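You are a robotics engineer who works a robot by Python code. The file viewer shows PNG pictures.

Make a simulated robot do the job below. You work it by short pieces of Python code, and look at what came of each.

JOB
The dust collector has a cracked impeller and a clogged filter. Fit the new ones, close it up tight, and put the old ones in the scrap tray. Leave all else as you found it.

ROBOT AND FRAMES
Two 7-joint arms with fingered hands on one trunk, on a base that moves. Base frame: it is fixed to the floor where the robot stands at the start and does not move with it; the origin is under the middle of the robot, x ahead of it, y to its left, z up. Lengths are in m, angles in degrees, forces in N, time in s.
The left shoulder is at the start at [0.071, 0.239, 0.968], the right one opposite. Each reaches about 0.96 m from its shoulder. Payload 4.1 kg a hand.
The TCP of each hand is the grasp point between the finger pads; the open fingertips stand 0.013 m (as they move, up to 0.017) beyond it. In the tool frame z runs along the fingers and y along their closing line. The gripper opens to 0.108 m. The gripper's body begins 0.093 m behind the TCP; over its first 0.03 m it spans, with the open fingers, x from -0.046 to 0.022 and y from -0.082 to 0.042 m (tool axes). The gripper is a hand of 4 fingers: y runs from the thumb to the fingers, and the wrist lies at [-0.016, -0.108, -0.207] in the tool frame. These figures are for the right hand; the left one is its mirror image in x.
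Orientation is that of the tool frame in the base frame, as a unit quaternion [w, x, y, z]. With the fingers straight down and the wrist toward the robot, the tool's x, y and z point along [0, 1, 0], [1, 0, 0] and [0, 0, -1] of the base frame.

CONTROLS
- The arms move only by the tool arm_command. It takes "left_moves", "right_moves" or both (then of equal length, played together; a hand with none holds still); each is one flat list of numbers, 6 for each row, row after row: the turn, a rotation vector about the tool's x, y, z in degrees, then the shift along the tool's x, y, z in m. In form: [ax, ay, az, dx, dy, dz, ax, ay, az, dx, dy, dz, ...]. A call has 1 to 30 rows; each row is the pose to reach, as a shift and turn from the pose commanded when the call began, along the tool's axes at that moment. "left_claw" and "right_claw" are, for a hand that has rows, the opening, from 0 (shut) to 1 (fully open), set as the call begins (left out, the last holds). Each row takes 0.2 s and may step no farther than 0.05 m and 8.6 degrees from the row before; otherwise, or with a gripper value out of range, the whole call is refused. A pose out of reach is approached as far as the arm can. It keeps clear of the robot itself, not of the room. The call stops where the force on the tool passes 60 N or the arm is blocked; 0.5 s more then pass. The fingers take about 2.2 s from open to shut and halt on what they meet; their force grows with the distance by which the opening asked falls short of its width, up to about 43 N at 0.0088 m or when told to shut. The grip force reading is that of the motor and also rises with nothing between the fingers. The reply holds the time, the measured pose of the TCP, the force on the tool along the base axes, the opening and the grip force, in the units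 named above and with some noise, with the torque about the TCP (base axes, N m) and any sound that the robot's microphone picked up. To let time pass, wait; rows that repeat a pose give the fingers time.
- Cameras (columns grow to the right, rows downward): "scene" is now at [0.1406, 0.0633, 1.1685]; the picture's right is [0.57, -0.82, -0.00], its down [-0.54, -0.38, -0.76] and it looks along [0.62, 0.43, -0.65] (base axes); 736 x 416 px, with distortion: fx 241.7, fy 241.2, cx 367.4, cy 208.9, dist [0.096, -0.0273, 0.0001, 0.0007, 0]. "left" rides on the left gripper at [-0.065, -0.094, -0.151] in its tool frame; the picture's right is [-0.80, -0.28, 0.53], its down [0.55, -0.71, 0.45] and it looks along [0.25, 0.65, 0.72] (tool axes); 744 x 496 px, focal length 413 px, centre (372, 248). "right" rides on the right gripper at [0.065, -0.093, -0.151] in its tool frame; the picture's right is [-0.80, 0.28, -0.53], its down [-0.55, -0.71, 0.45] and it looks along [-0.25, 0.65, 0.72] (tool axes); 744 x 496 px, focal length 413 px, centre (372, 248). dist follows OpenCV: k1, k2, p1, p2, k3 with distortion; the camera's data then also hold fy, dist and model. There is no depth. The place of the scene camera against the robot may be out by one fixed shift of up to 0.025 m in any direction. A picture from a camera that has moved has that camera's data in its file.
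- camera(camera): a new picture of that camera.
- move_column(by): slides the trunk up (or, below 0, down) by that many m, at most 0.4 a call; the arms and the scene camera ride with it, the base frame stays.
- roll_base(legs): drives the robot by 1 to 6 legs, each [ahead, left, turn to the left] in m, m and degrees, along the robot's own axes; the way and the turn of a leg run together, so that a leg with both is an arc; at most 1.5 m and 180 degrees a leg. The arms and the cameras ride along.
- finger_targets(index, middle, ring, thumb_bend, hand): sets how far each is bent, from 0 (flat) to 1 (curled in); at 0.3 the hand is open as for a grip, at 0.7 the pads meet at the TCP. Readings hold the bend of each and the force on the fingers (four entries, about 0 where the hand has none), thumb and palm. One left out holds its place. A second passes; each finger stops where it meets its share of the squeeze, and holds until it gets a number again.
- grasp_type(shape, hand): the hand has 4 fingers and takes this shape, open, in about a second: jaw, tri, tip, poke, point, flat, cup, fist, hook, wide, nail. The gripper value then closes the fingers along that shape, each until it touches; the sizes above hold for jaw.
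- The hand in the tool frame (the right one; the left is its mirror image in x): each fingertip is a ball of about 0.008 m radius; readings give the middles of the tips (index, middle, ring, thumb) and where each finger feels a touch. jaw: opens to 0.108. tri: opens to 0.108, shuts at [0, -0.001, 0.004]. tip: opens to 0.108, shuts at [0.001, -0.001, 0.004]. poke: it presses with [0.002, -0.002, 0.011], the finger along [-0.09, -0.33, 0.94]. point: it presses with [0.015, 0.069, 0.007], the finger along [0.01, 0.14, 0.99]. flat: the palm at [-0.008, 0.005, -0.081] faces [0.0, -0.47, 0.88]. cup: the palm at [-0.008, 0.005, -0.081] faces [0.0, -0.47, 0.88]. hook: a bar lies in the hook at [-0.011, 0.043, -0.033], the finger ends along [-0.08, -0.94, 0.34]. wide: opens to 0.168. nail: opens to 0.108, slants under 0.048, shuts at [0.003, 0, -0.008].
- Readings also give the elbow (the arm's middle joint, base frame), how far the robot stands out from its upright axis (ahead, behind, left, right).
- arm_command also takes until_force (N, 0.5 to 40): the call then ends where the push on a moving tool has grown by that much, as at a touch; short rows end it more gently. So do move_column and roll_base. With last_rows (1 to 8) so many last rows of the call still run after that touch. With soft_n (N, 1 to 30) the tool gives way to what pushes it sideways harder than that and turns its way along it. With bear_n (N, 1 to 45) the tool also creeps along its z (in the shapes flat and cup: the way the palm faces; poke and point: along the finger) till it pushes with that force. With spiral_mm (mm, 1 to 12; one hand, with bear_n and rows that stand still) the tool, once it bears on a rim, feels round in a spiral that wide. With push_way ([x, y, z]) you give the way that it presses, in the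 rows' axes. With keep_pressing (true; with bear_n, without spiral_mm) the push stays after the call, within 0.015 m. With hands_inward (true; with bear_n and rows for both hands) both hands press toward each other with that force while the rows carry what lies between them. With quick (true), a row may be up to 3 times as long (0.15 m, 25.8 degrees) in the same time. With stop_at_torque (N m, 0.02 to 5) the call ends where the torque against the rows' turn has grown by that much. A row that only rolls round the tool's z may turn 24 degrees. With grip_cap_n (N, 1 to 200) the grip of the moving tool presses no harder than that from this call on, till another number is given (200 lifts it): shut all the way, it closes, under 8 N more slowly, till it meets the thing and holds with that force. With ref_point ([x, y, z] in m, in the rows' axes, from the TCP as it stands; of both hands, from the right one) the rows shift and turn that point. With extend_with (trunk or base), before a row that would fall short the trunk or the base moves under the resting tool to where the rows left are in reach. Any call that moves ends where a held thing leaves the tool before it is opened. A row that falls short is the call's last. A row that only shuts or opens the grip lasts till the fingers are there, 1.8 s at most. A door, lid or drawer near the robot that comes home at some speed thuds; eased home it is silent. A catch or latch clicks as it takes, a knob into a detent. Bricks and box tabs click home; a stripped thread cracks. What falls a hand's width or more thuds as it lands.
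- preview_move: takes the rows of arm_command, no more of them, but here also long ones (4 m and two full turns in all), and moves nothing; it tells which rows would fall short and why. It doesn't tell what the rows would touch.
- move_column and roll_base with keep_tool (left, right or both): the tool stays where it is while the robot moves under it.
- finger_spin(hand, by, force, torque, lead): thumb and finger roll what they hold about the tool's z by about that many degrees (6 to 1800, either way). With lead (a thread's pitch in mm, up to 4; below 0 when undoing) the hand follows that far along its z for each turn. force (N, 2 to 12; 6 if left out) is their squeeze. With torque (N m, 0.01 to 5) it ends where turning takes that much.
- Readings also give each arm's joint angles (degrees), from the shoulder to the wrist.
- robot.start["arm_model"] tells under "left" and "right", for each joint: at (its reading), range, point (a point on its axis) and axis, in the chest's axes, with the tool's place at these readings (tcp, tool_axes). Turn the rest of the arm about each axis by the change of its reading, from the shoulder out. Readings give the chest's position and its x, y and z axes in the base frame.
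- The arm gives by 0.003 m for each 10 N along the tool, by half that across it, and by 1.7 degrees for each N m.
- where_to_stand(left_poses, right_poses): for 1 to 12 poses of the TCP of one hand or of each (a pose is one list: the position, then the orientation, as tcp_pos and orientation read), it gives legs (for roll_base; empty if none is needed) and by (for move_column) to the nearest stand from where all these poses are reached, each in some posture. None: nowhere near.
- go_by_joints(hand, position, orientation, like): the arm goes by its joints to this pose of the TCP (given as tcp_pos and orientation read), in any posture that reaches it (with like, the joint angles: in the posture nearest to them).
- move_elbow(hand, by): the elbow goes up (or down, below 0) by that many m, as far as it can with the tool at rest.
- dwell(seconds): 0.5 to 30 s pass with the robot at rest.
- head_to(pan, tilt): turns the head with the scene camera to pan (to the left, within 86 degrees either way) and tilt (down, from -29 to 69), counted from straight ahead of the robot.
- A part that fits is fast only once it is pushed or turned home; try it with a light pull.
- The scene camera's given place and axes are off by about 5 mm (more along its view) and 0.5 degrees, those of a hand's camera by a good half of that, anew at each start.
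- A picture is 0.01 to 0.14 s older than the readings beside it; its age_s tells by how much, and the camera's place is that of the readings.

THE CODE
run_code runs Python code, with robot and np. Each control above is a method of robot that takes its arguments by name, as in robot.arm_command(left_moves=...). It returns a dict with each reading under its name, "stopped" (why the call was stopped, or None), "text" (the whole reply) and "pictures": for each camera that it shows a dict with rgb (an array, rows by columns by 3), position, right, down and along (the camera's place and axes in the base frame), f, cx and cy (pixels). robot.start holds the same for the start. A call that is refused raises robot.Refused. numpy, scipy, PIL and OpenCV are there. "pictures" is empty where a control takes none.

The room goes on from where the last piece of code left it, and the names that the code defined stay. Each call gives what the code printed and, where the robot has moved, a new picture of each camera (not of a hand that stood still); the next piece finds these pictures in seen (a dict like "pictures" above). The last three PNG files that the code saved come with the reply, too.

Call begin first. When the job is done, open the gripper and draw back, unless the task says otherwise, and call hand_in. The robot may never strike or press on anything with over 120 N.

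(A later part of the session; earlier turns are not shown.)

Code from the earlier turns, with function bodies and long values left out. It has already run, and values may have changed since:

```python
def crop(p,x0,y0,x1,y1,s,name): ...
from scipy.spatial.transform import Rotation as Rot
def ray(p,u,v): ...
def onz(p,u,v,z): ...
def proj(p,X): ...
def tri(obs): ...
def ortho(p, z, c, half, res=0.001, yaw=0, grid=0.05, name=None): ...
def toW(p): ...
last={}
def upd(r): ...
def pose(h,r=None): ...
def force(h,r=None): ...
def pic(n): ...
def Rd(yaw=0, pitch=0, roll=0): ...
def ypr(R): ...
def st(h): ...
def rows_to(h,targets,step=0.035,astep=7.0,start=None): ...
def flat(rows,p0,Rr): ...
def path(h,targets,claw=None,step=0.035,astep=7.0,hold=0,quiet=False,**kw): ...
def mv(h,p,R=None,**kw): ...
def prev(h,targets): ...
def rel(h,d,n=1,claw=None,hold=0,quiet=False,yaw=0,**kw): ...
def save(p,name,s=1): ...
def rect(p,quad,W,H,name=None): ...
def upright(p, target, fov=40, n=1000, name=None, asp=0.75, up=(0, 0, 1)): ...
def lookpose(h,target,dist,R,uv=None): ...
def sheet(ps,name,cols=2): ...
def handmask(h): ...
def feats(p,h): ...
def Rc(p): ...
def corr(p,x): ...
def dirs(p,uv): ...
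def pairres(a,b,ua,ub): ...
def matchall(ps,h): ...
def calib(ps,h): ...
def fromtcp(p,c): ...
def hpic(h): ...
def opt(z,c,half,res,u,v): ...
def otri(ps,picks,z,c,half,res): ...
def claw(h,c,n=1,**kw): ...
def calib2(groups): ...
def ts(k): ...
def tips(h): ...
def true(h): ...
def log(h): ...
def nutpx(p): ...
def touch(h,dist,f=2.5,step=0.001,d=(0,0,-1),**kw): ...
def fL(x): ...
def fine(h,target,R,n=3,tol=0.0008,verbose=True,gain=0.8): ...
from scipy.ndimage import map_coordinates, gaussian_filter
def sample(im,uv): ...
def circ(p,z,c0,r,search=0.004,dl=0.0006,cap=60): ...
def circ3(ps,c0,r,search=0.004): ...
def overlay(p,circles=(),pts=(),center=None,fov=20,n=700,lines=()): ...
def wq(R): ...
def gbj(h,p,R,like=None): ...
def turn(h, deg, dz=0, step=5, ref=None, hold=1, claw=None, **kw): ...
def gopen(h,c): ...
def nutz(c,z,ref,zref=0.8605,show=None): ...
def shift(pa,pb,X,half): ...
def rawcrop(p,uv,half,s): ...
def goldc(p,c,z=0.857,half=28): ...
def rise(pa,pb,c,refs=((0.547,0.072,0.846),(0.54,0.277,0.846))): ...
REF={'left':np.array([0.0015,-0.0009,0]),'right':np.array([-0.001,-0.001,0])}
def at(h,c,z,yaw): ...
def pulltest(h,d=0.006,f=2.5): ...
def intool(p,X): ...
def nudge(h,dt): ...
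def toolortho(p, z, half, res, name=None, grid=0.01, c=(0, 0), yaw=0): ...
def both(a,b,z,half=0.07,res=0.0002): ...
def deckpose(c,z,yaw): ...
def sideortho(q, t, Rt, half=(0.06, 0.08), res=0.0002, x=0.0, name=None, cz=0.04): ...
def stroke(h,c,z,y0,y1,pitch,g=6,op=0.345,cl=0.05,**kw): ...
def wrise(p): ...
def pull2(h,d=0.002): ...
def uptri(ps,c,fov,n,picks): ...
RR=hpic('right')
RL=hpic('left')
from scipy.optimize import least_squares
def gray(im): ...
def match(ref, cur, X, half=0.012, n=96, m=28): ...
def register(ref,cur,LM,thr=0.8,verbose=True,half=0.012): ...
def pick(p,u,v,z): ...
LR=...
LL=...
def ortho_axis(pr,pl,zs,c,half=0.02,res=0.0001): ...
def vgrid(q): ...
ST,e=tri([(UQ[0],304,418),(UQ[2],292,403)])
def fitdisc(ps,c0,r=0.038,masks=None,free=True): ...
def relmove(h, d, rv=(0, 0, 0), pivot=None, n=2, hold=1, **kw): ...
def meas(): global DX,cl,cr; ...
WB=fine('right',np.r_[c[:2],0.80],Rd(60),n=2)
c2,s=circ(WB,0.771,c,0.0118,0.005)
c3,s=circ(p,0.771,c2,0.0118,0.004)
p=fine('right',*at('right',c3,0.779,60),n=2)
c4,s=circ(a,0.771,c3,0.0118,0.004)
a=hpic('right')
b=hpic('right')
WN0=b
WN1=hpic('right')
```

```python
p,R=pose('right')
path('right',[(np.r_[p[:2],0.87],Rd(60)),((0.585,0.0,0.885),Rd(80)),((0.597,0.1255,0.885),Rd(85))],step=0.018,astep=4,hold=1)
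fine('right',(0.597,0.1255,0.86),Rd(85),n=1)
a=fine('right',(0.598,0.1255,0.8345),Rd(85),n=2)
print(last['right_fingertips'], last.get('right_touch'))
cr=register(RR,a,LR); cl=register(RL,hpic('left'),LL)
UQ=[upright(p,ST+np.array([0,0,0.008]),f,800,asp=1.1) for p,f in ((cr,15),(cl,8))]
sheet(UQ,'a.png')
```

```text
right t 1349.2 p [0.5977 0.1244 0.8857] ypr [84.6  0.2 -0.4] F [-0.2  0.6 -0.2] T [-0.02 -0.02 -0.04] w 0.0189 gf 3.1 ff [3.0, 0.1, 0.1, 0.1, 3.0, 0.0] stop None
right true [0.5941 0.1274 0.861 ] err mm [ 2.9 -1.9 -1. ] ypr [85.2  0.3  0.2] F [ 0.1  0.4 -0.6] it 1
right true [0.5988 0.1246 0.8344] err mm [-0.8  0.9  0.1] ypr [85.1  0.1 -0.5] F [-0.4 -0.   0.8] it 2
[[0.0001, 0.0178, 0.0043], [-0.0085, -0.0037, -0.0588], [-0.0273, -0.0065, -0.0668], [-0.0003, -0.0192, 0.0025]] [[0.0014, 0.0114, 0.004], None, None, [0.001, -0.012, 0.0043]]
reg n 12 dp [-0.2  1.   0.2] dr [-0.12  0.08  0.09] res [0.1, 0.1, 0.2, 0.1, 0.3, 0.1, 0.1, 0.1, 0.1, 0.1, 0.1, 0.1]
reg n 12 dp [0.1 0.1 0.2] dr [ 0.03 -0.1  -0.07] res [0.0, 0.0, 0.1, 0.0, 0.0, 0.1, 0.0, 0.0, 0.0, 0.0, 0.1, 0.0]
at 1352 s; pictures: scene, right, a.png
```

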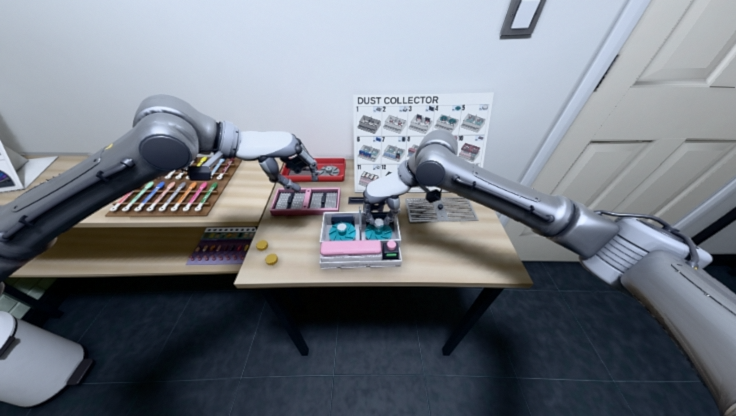

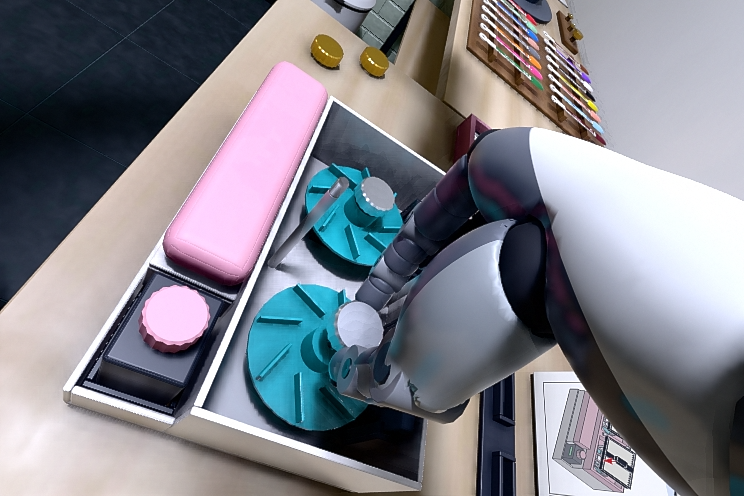

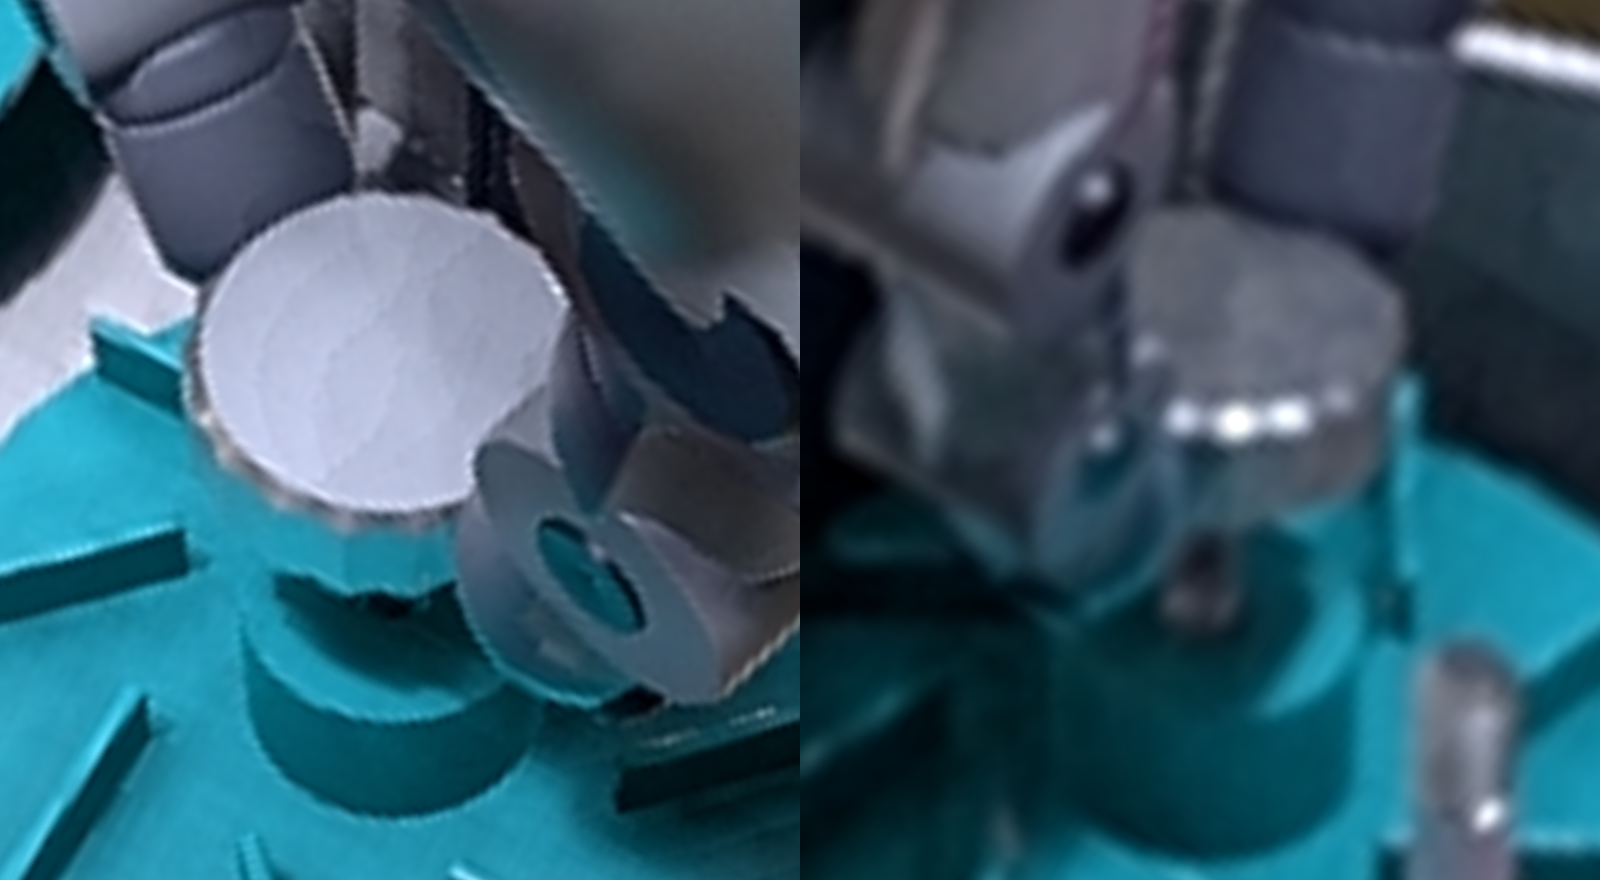

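```python
def fitring(obs,c0,r=None):
    def res(x):
        n=Rot.from_rotvec([x[3],x[4],0]).apply([0,0,1]); o=[]
        for p,pts in obs:
            for u,v in pts:
                oo,d=ray(p,u,v); X=oo+d*((x[:3]-oo)@n)/(d@n); o.append((np.linalg.norm(X-x[:3])-(r or x[5]))*1000)
        return np.r_[o,x[3:5]*0.5,(x[5]-0.012)]
    s=least_squares(res,np.r_[c0,0,0,0.012],loss='soft_l1',f_scale=0.3,x_scale=0.001)
    return s.x,np.abs(s.fun).max()
pr=[(203,355),(215,295),(260,235),(320,200),(380,192),(450,203),(510,235),(560,285),(470,495),(390,510),(310,495),(250,458),(215,405)]
pl=[(u-800,v) for u,v in [(1135,228),(1190,208),(1270,217),(1350,252),(1393,295),(1400,335),(1380,372),(1330,395),(1260,405),(1190,396),(1140,365)]]
x,e=fitring([(UQ[0],pr),(UQ[1],pl)],cr['ttrue']-[0,0,0.002]); print(x[:3],np.degrees(x[3:5]),x[5],e,'intool',intool(cr,x[:3]))
for ob in ([(UQ[0],pr)],[(UQ[1],pl)]):
    y,e=fitring(ob,x[:3],x[5]); print(y[:3],np.degrees(y[3:5]),e)
print(ST)
```

```text
[0.596  0.1247 0.8335] [ 6.7101 -5.0726] 0.011234277944339338 1.155276548643381 intool [ 0.0021 -0.0009  0.0008]
[0.5949 0.1228 0.8368] [ 5.0579 -2.0527] 0.1768449611084591
[0.6024 0.1076 0.8183] [ 4.9669 -6.8455] 0.47210026510133807
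[0.5979 0.1254 0.8133]
at 1352 s; pictures: none, as the robot has not moved
```

```python
def autoring(p,c0,n0=(0,0),r=0.0115,amin=None,verbose=True,w=0.0015):
    # edge points of the flat top face: first change of colour going outward
    a=np.linspace(0,2*np.pi,72,endpoint=False); Rm=Rot.from_rotvec([n0[0],n0[1],0]).as_matrix()
    U=np.c_[np.cos(a),np.sin(a),0*a]@Rm.T; ds=np.linspace(-w*1.4,w,25)
    im=gaussian_filter(p['rgb'].astype(float),(0.4,0.4,0))
    V=np.array([sample(im,proj(p,c0+U*(r+d))) for d in ds]); g=np.linalg.norm(V[2:]-V[:-2],axis=-1)
    k=g.argmax(0); ok=(g.max(0)>12)&(k>1)&(k<len(ds)-4)
    return [proj(p,c0+U[i]*(r+ds[k[i]+1])) for i in range(len(a)) if ok[i]]
ims=[]
for q in (WB,WN0,WN1,cr):
    if q is WB: ims.append(ortho(q,0.771,c2,0.018,0.00008,yaw=60,grid=0.005))
    else: ims.append(toolortho(q,-0.0015,0.018,0.00008,grid=0.005))
im2=[upright(cl,x[:3],6,900,asp=0.6)['rgb'],upright(cl,np.array([0.5935,0.2257,0.815]),7.5,900,asp=0.6)['rgb']]
save(np.vstack([np.hstack(ims)[:, :1796],np.hstack(im2)[:, :1796]]),'a.png')
```

```text
at 1352 s; pictures: a.png
```

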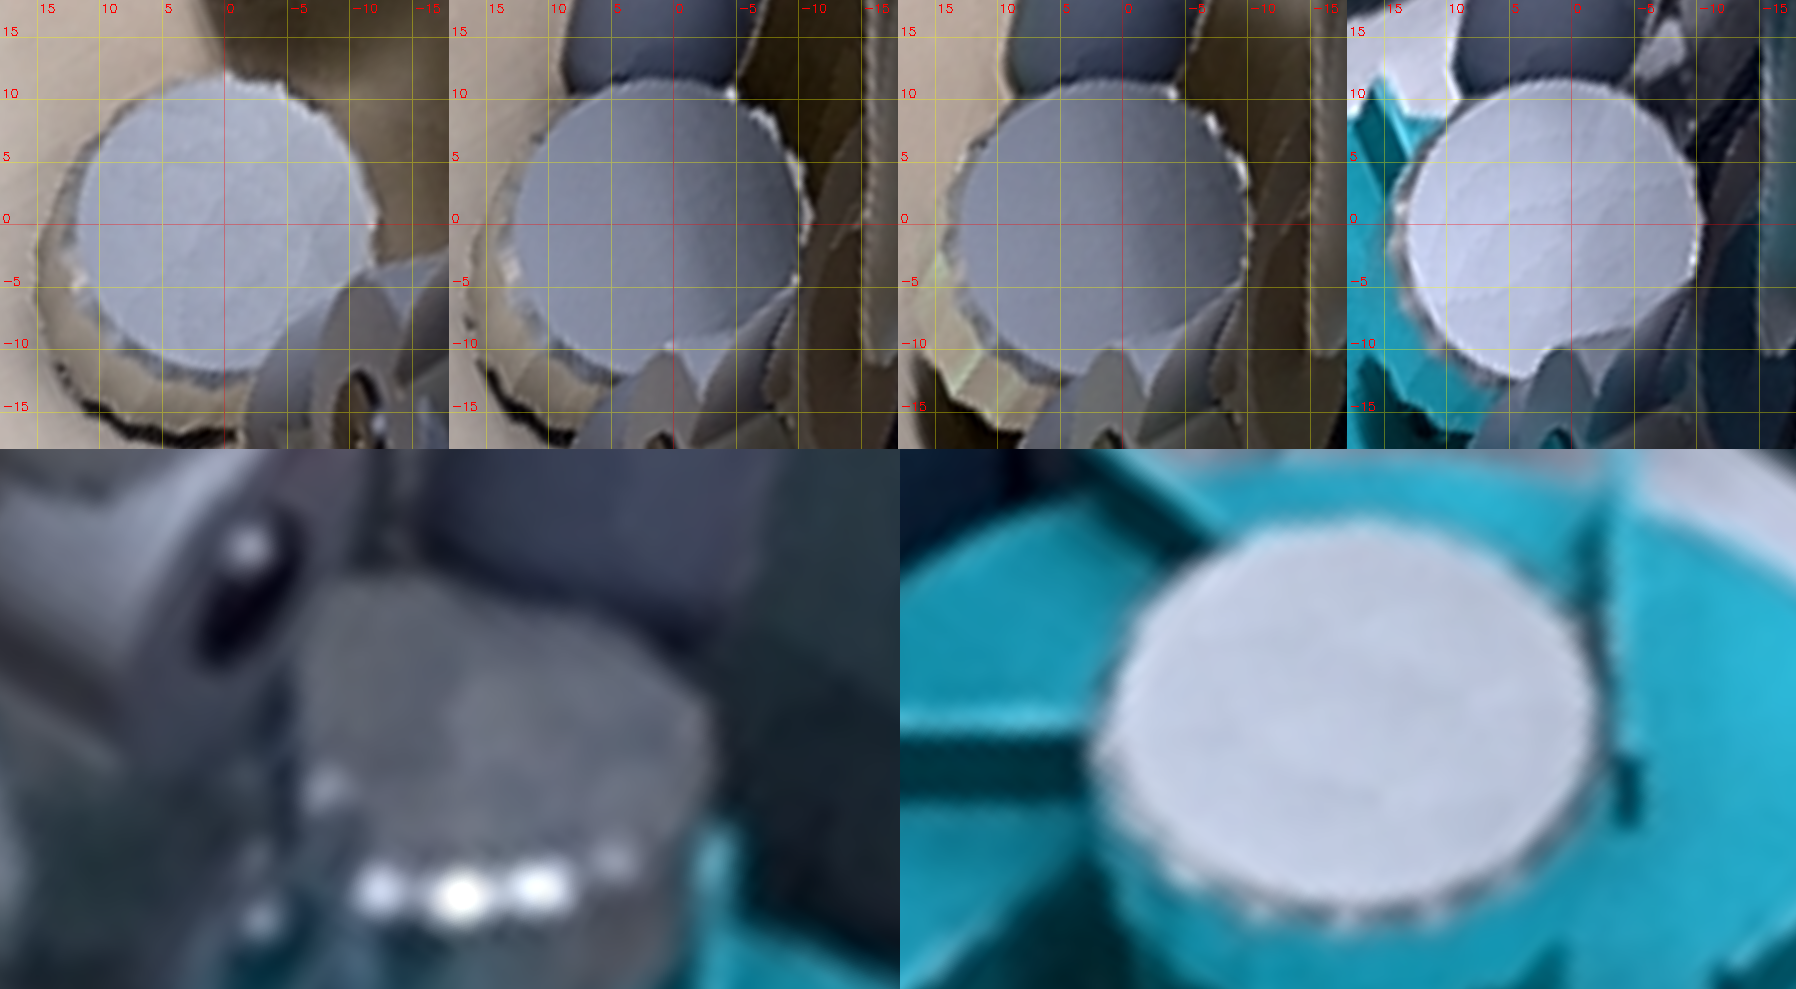

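```python
NT=np.array([0.0016,-0.0007,0.0012])
c=cr['ttrue']+cr['Rtrue']@NT; print(c)
TG=np.array([0.5977,0.1253])
relmove('right',np.r_[TG-c[:2],-0.006],(-4.5,2.5,0),pivot=c-cr['ttrue'],n=5)
def measn(show=True):
    global cr,cl,NC,UQ
    cr=register(RR,hpic('right'),LR,verbose=False); cl=register(RL,hpic('left'),LL,verbose=False)
    NC=cr['ttrue']+cr['Rtrue']@NT
    print('nut',NC,'off',((NC[:2]-TG)*1000).round(1),'tcp',cr['ttrue'],ypr(cr['Rtrue']).round(1),'F',force('right').round(1),last['right_touch'])
    if show:
        UQ=[upright(p,np.r_[TG,0.817],f,800,asp=1.0) for p,f in ((cr,15),(cl,8))]
        sheet([overlay(p,circles=[(NC,0.0115)],lines=[[np.r_[TG,0.80],np.r_[TG,0.83]]],pts=[NC],center=np.r_[TG,0.817],fov=f,n=900) for p,f in ((cr,17),(cl,9))],'a.png')
measn()
```

```text
[0.5965 0.1249 0.8332]
nut [0.598  0.1251 0.8268] off [ 0.3 -0.2] tcp [0.5997 0.1257 0.8278] [84.8 -4.6  2.1] F [ 0.1 -1.6  0. ] [[0.0017, 0.0123, 0.0042], None, None, [0.0009, -0.0121, 0.0043]]
at 1353 s; pictures: scene, right, a.png
```

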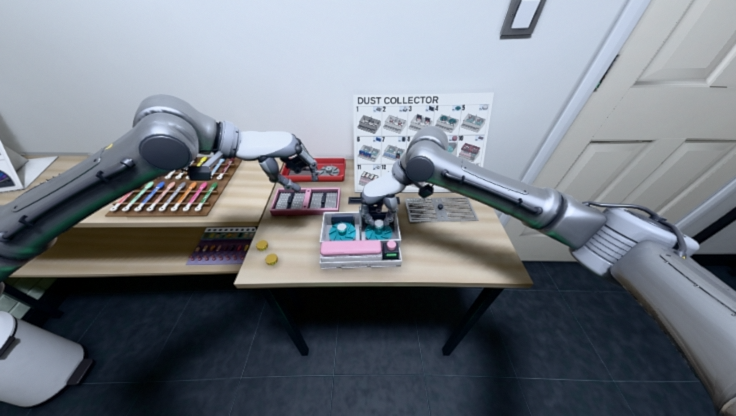

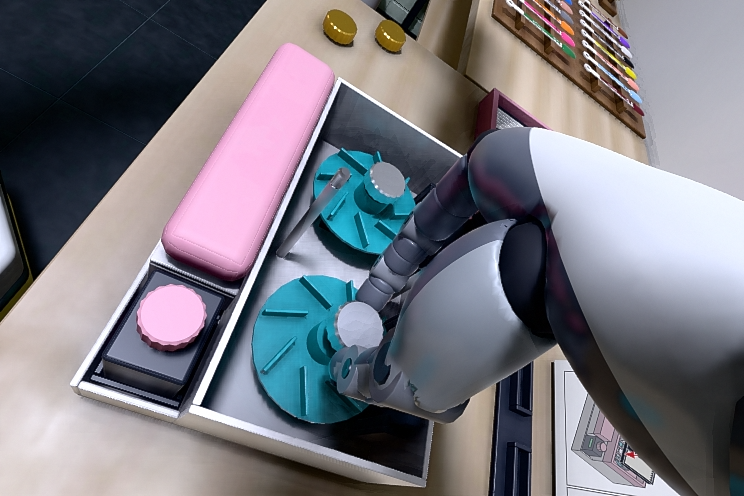

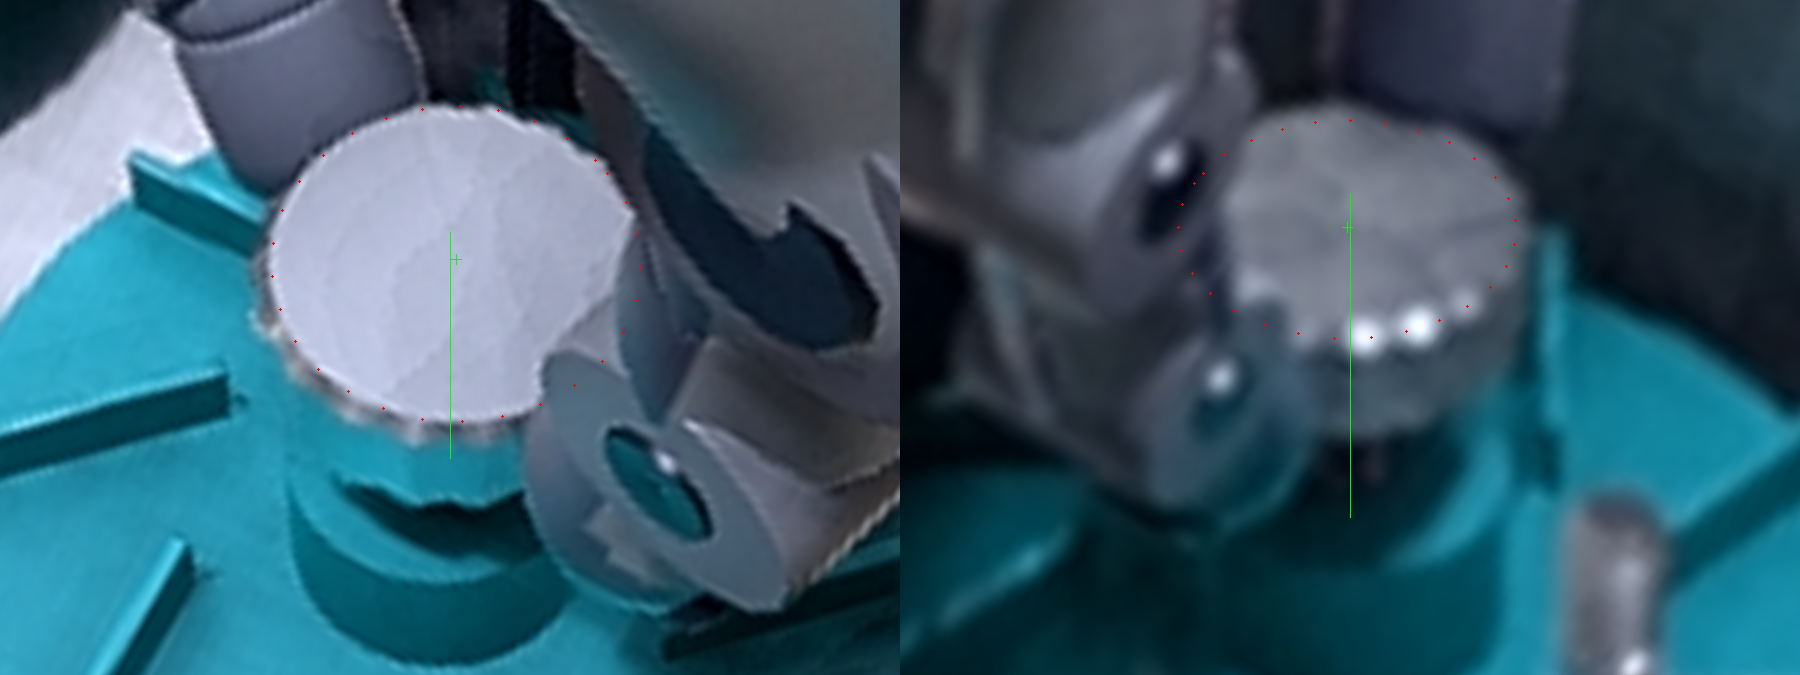

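```python
TG=np.array([0.5976,0.1255])
r=relmove('right',(-0.0002,0.0005,-0.003),n=4,until_force=1.8); print(r['stopped']); measn(False)
if not r['stopped']:
    d=(TG-NC[:2])*0.5
    r=relmove('right',(d[0],d[1],-0.007),n=12,until_force=2.0); print(r['stopped'],r.get('sound'))
measn()
```

```text
None
nut [0.5981 0.1257 0.823 ] off [0.5 0.2] tcp [0.5998 0.1263 0.8241] [84.8 -4.5  2.1] F [-0.2 -0.1  0.8] [[0.0015, 0.0126, 0.0032], None, None, [0.001, -0.0127, 0.0046]]
stopped in row 13 (right hand): the force on the tool changed by as much as was asked; the commanded pose now lies on the row's line, as far along as the tool got None
nut [0.5977 0.1256 0.8167] off [0.1 0.1] tcp [0.5994 0.1262 0.8178] [84.8 -4.2  1.9] F [-0.8  1.2  1.4] [[0.0004, 0.0123, 0.0042], None, None, [0.0005, -0.0124, 0.0036]]
at 1357 s; pictures: scene, right, a.png
```

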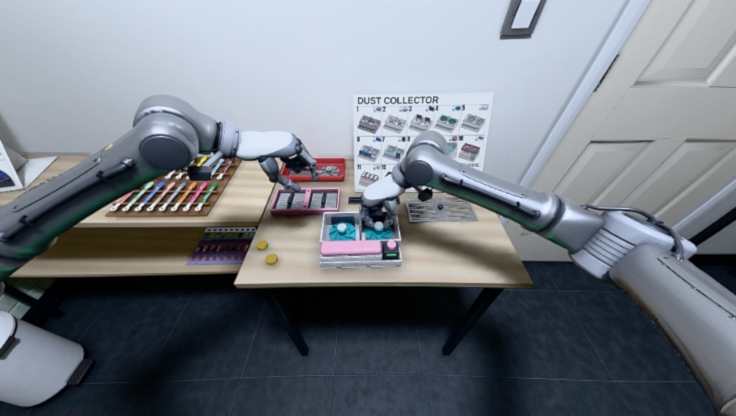

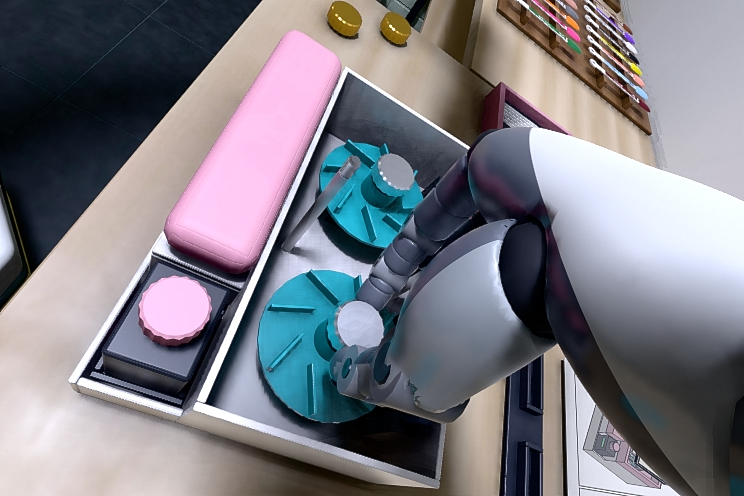

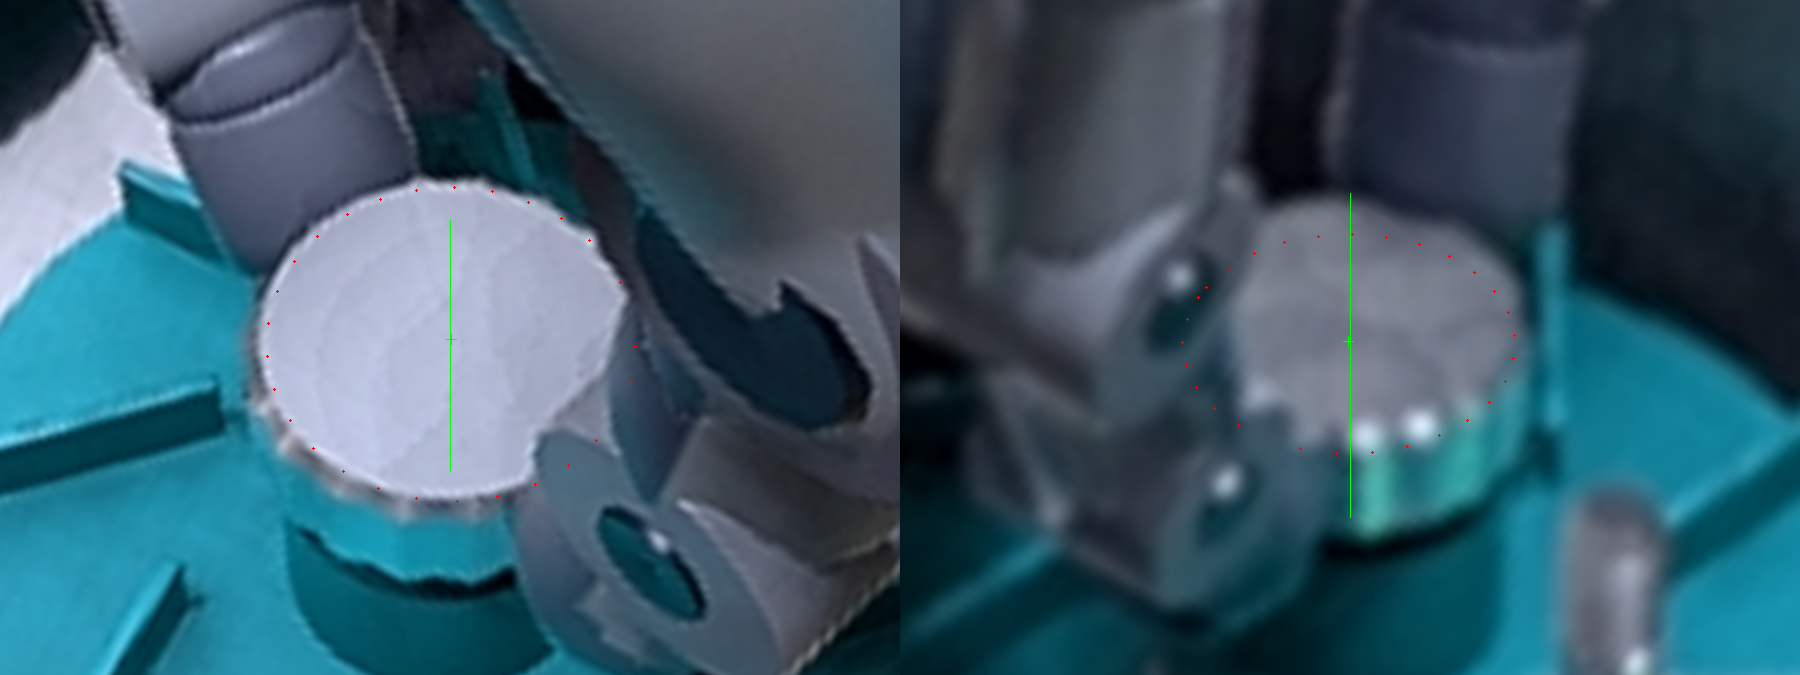

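```python
pv=np.r_[TG,0.815]-cr['ttrue']
r=relmove('right',(0,0,-0.0003),(0,0,-45),pivot=pv,n=11,hold=2); st('right'); print(r.get('sound'),last['right_touch'])
gopen('right',0.31); st('right')
REF['right']=np.array([-0.0002,-0.0004,0])
relmove('right',(0,0,0.008),n=3)
a=fine('right',*at('right',TG,0.8345,85),n=3)
cr=register(RR,a,LR); cl=register(RL,hpic('left'),LL)
def nutz(cr,cl,c0,r=0.0116):
    X,e=circ3([cr,cl],c0,r,0.003); return X,e
print(nutz(cr,cl,np.r_[TG,0.8185])); print(nutz(cr,cl,np.array([0.5935,0.2257,0.815])))
sheet([overlay(p,lines=[[np.r_[TG,0.80],np.r_[TG,0.83]]],center=np.r_[TG,0.812],fov=f,n=900) for p,f in ((cr,17),(cl,9))],'a.png')
```

```text
right t 1360.1 p [0.6004 0.1248 0.819 ] ypr [39.8 -4.5  1.9] F [-0.1  0.7  0.4] T [ 0.02 -0.03  0.  ] w 0.0197 gf 3.0 ff [3.0, 0.0, 0.0, 0.0, 3.5, 0.1] stop None
None [[0.0005, 0.012, 0.0055], None, None, [0.0016, -0.0127, 0.004]]
right t 1361.8 p [0.6005 0.1245 0.8188] ypr [39.8 -4.5  1.9] F [-0.7 -0.3  0.6] T [0.03 0.02 0.01] w 0.0315 gf 0.0 ff [0.0, 0.0, 0.0, 0.1, 0.1, 0.1] stop None
right true [0.5982 0.1265 0.836 ] err mm [-0.7 -0.5 -1.5] ypr [85.3 -0.   0.1] F [ 0.4 -0.9  0.7] it 3
reg n 12 dp [ 0.2  0.8 -1. ] dr [ 0.01  0.25 -0.04] res [1.2, 0.2, 0.6, 0.4, 1.2, 0.4, 0.2, 0.4, 0.1, 0.1, 0.3, 0.6]
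reg n 12 dp [0.1 0.1 0.2] dr [ 0.05 -0.09 -0.08] res [0.0, 0.0, 0.1, 0.0, 0.0, 0.1, 0.0, 0.1, 0.0, 0.0, 0.1, 0.0]
(array([0.5968, 0.1249, 0.8194]), [0.0, 0.0])
(array([0.5931, 0.2257, 0.8158]), [0.0002, 0.0002])
at 1368 s; pictures: scene, right, a.png
```

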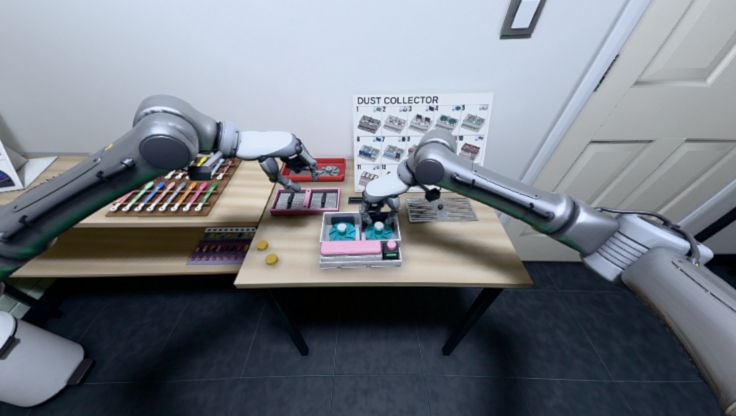

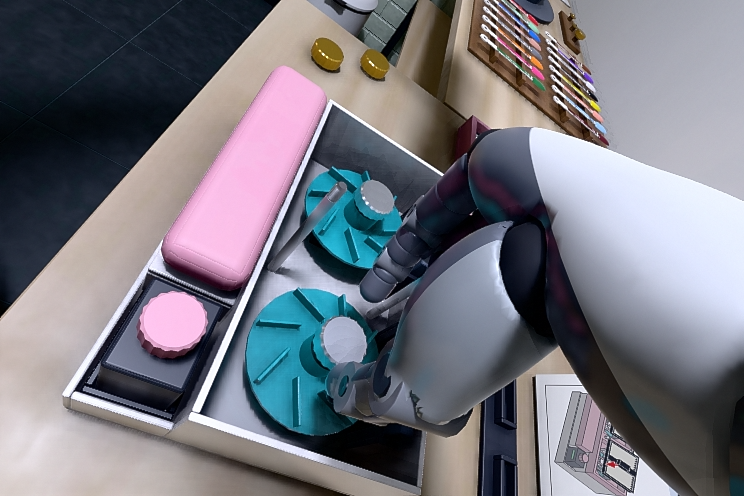

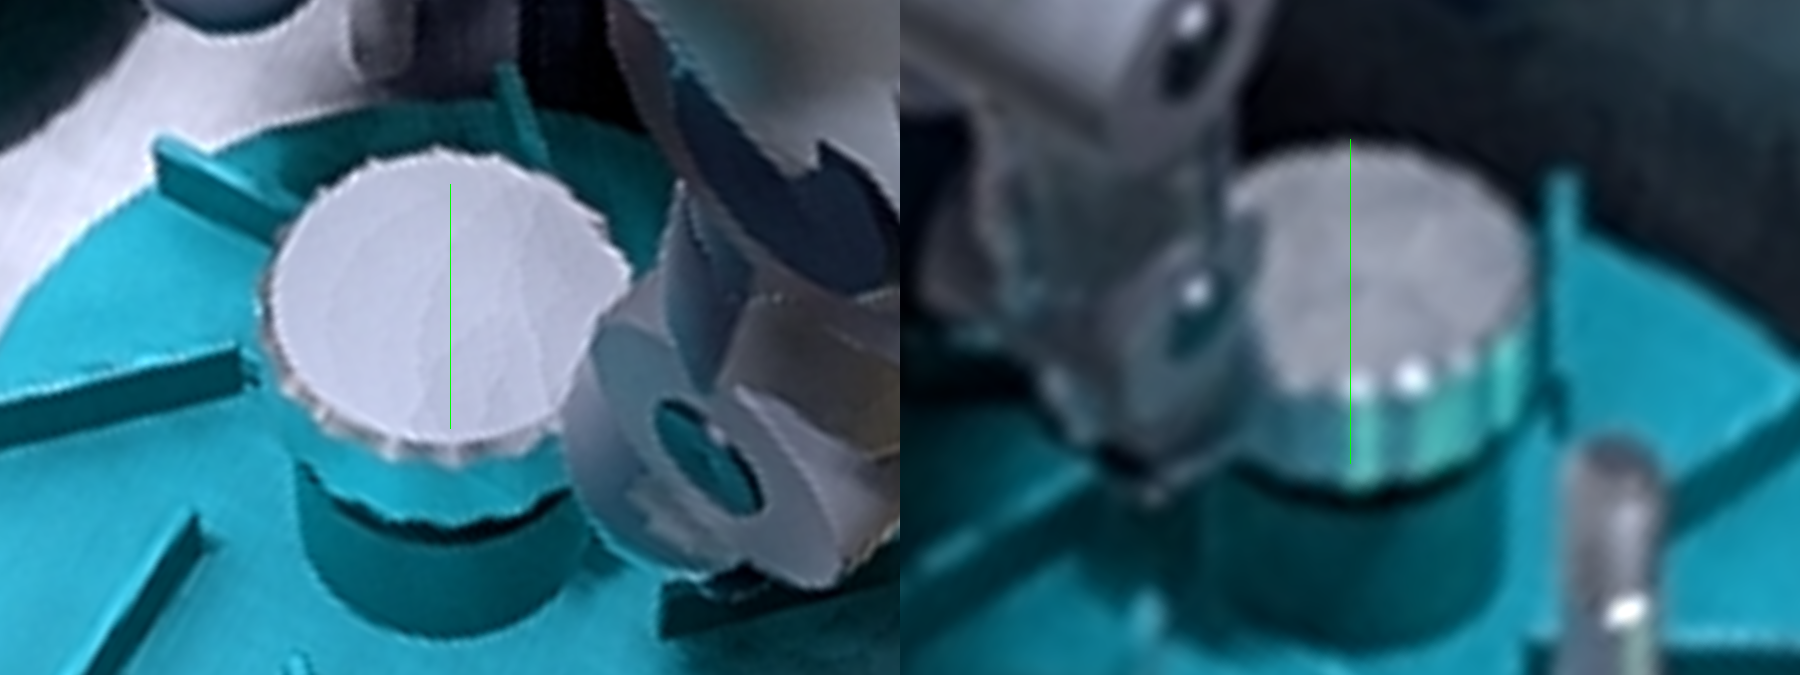

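```python
WC=np.array([0.5970,0.1249]); REF['right']=np.array([-0.0005,-0.0004,0])
fine('right',*at('right',WC,0.826,100),n=1)
fine('right',*at('right',WC,0.8185,120),n=1)
z=0.8176; WT=45
for k in range(4):
    r=stroke('right',WC,z,122,42,0.0016,g=6,op=0.31); z-=0.00022; WT+=80
    if r['stopped']: break
def checkw():
    global cr,cl
    relmove('right',(0,0,0.008),n=3)
    a=fine('right',*at('right',WC,0.8345,85),n=1,verbose=False)
    cr=register(RR,a,LR,verbose=False); cl=register(RL,hpic('left'),LL,verbose=False)
    A,e=nutz(cr,cl,np.r_[WC,z+0.0015]); B,e2=nutz(cr,cl,np.array([0.5935,0.2257,0.815]))
    D,n,e3=fitdisc([cr,cl],np.array([0.5977,0.1254,0.790]))
    print('WT',WT,'nut',A,e,'left nut',B,'disc',D[:3],np.degrees(D[3:]).round(1),'nut-disc',round((A[2]-D[2])*1000,1),last['right_joint angles'])
    sheet([overlay(p,lines=[[np.r_[TG,0.80],np.r_[TG,0.83]]],center=np.r_[TG,0.808],fov=f,n=900) for p,f in ((cr,20),(cl,11))],'a.png')
checkw()
```

```text
right true [0.5952 0.1258 0.8252] err mm [ 1.2 -0.6  0.8] ypr [99.9 -0.2  0. ] F [ 0.   1.1 -0.2] it 1
right true [0.5971 0.1248 0.819 ] err mm [-0.7  0.2 -0.5] ypr [119.9   0.2  -0.2] F [-0.4 -0.5 -0.2] it 1
z0 0.8181 z1 0.8183 yaw 42 w 0.0197 0.0187 gf 6.2 tipy -1.7 F0 [-1.   0.4 -0.1] F1 [ 0.7 -0.7 -0.6] Tz -0.03  
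z0 0.8172 z1 0.8168 yaw 42 w 0.0177 0.0165 gf 6.2 tipy -1.0 F0 [0.1 0.3 0.1] F1 [0.3 0.4 1.1] Tz 0.04  
z0 0.8171 z1 0.8171 yaw 42 w 0.0187 0.0187 gf 5.6 tipy -2.0 F0 [ 0.3  0.6 -0.3] F1 [0.2 1.5 1.5] Tz 0.01  
z0 0.8163 z1 0.8157 yaw 42 w 0.017 0.0188 gf 5.7 tipy -1.3 F0 [ 0.1  1.2 -0.1] F1 [1.3 1.2 1.1] Tz 0.03  
WT 365 nut [0.5966 0.1249 0.8187] [0.0002, 0.0002] left nut [0.5932 0.2257 0.8159] disc [0.5968 0.1245 0.7903] [-1.   0.5] nut-disc 28.4 [58.2, 41.3, -57.1, 107.2, 80.7, -62.3, -15.7]
at 1411 s; pictures: scene, right, a.png
```

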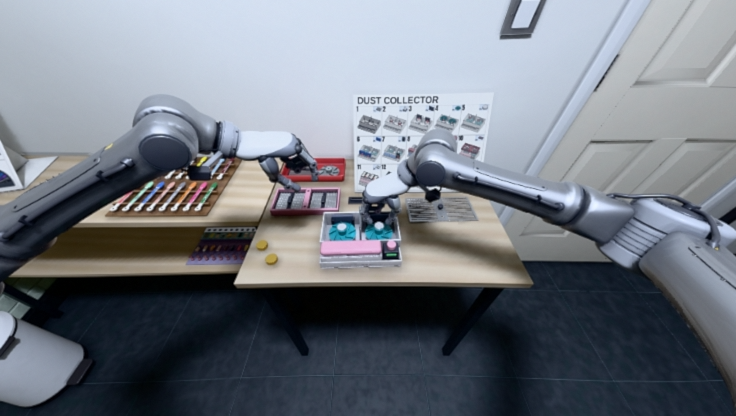

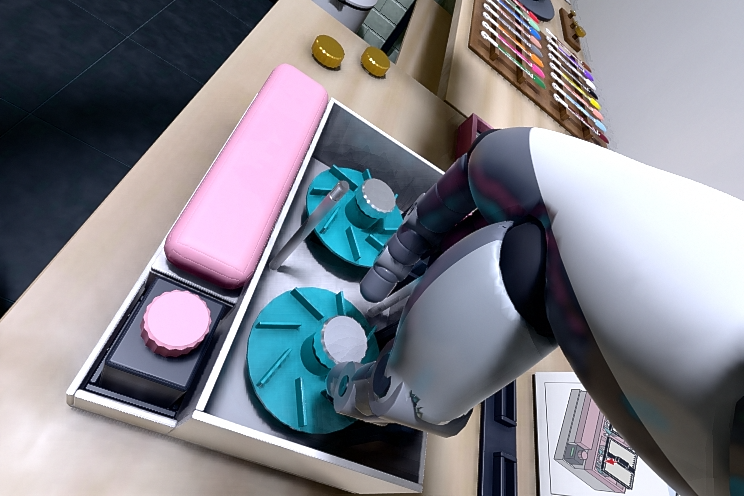

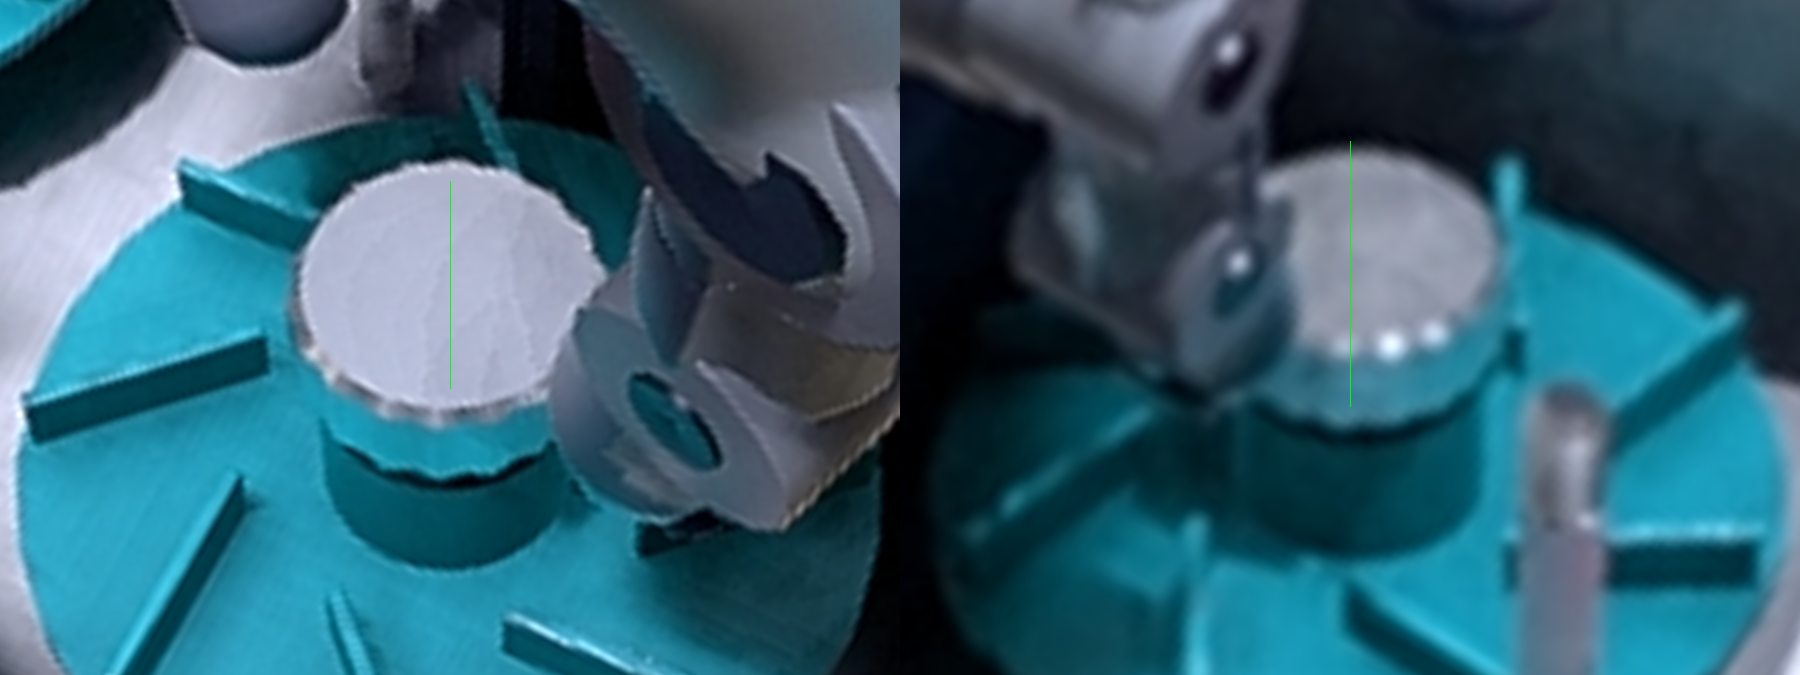

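```python
WC=np.array([0.5967,0.1247])
fine('right',*at('right',WC,0.826,100),n=1,verbose=False)
fine('right',*at('right',WC,0.818,120),n=1,verbose=False)
z=0.8168
for k in range(8):
    r=stroke('right',WC,z,122,42,0.0014,g=6,op=0.31,stop_at_torque=0.15); z-=0.00022; WT+=80
    if r['stopped']: break
checkw()
```

```text
z0 0.8162 z1 0.8164 yaw 42 w 0.0219 0.022 gf 6.0 tipy 0.5 F0 [-0.3 -0.7  0. ] F1 [-0.6 -0.6  0.2] Tz 0.0  
z0 0.8163 z1 0.8155 yaw 42 w 0.0189 0.0175 gf 6.0 tipy -0.9 F0 [-0.1  0.1  0.6] F1 [ 0.7 -0.2  0.8] Tz 0.02  
z0 0.8167 z1 0.8164 yaw 42 w 0.0179 0.0167 gf 6.5 tipy -0.2 F0 [ 0.4 -0.1  1. ] F1 [-0.2 -0.   1. ] Tz 0.01  
z0 0.8159 z1 0.8145 yaw 42 w 0.0192 0.0212 gf 4.2 tipy -1.6 F0 [-0.2  0.2 -0.3] F1 [-0.3 -0.6  0.3] Tz 0.04  
z0 0.8161 z1 0.8161 yaw 42 w 0.0189 0.021 gf 5.1 tipy -1.1 F0 [-1.  -0.3  0.9] F1 [-0.1  1.1  0.4] Tz 0.02  
z0 0.8161 z1 0.8161 yaw 42 w 0.0236 0.0235 gf 6.3 tipy -0.8 F0 [ 1.  -0.2 -0.4] F1 [ 0.2 -0.3  0.3] Tz 0.04  
z0 0.8155 z1 0.8157 yaw 42 w 0.0238 0.0236 gf 2.6 tipy -0.1 F0 [ 0.3 -0.5  0. ] F1 [-0.2  0.8  0.1] Tz 0.02  
z0 0.8144 z1 0.8161 yaw 42 w 0.0197 0.0201 gf 2.8 tipy -2.0 F0 [-0.7 -0.2  0. ] F1 [0.7 1.  0.2] Tz 0.03  
WT 1005 nut [0.5971 0.1251 0.8173] [0.0002, 0.0002] left nut [0.5932 0.2257 0.816 ] disc [0.5971 0.125  0.7904] [-1.4 -0. ] nut-disc 26.8 [72.8, 47.5, -77.9, 107.7, 89.6, -44.6, -14.1]
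at 1496 s; pictures: scene, a.png
```

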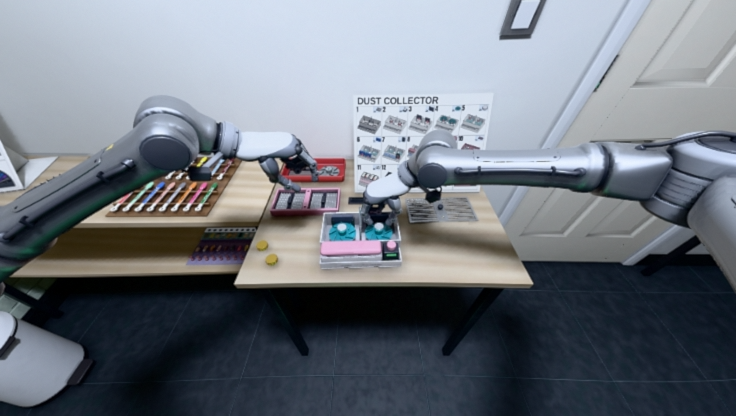

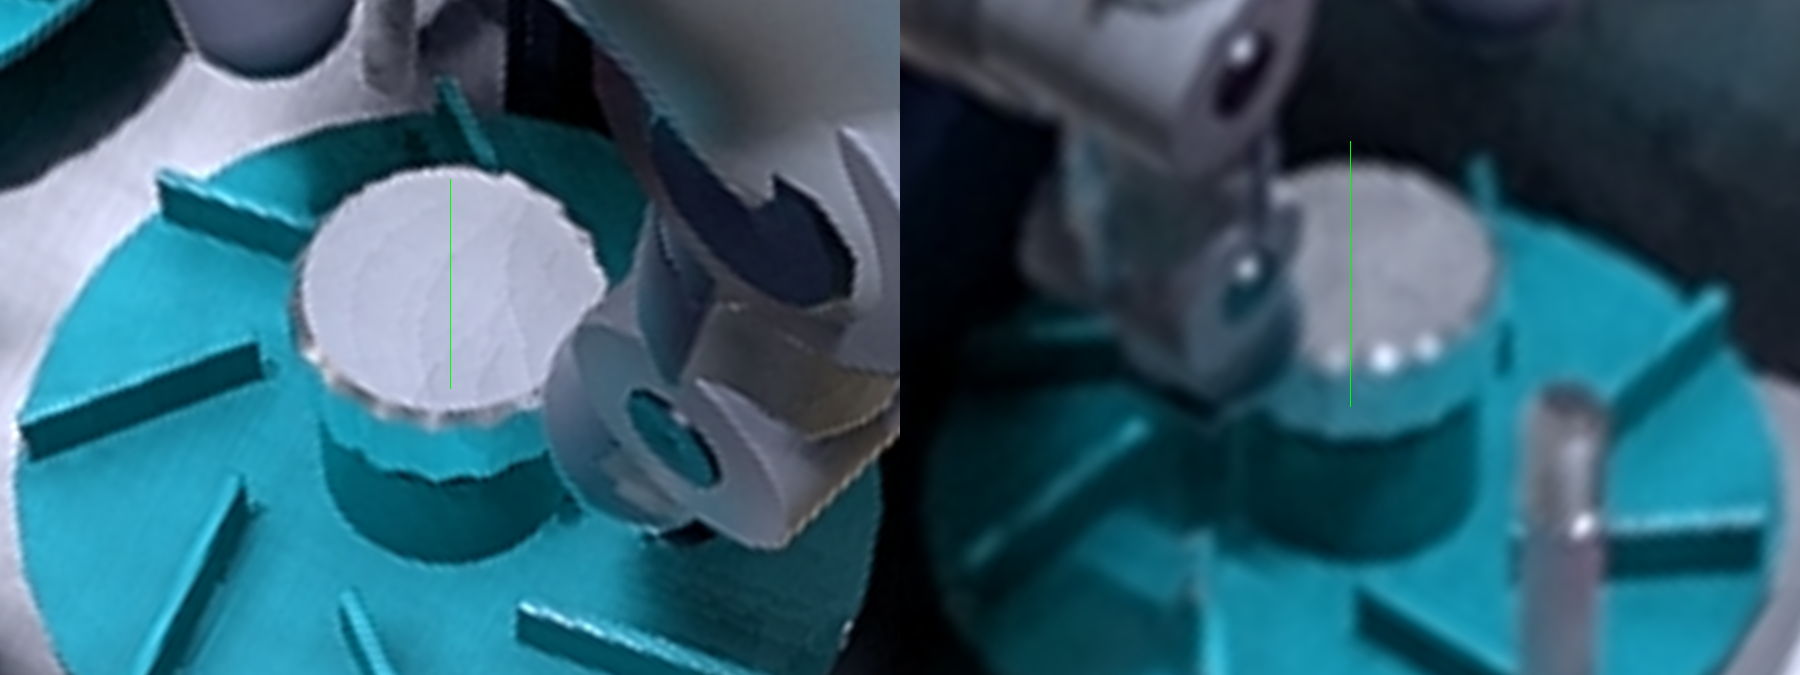

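```python
relmove('right',(0,0,0.015),n=3)
r=upd(robot.move_elbow(hand='right',by=-0.15)); st('right'); print(last['right_joint angles'],last['right_elbow'])
WC=np.array([0.5968,0.1248])
fine('right',*at('right',WC,0.835,100),n=1,verbose=False)
fine('right',*at('right',WC,0.817,120),n=1,verbose=False)
z=0.8150
for k in range(4):
    r=stroke('right',WC,z,122,42,0.0012,g=6,op=0.31,stop_at_torque=0.10); z-=0.00022; WT+=80
    if r['stopped']: break
checkw()
```

```text
right t 1498.2 p [0.5975 0.1237 0.8485] ypr [84.8 -0.1  0.1] F [-0.2  0.1  0. ] T [-0.01  0.02  0.01] w 0.0345 gf 0.0 ff [0.0, 0.0, 0.0, 0.0, 0.0, 0.1] stop None
[51.9, 36.0, -45.4, 107.4, 76.8, -73.4, -17.1] [0.4578, -0.0694, 0.9758]
z0 0.8152 z1 0.8150 yaw 42 w 0.0185 0.0183 gf 5.7 tipy -1.4 F0 [-0.   1.2  0. ] F1 [ 0.1 -0.9 -0.1] Tz 0.04  
z0 0.8143 z1 0.8153 yaw 42 w 0.018 0.009 gf 2.6 tipy -0.9 F0 [0.5 0.2 0.2] F1 [-0.2  1.2  1.1] Tz -0.04  
z0 0.8139 z1 0.8138 yaw 42 w 0.0239 0.0135 gf 4.0 tipy 0.3 F0 [ 0.1 -0.6 -0.5] F1 [-1.9  0.6  1.4] Tz 0.03  
z0 0.8145 z1 0.8148 yaw 58 w 0.0178 0.0136 gf 3.2 tipy -1.2 F0 [0.2 0.2 0.5] F1 [-0.7  1.   1.4] Tz 0.1 stopped in row 15 (right hand): the torque grew by the amount asked; the commanded pose is now the measured one 
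WT 1325 nut [0.5978 0.1252 0.8168] [0.0002, 0.0002] left nut [0.5932 0.2258 0.8159] disc [0.5973 0.1253 0.7902] [-1.3  0.1] nut-disc 26.6 [54.3, 38.7, -51.4, 106.9, 78.6, -67.3, -17.3]
at 1543 s; pictures: scene, a.png
```

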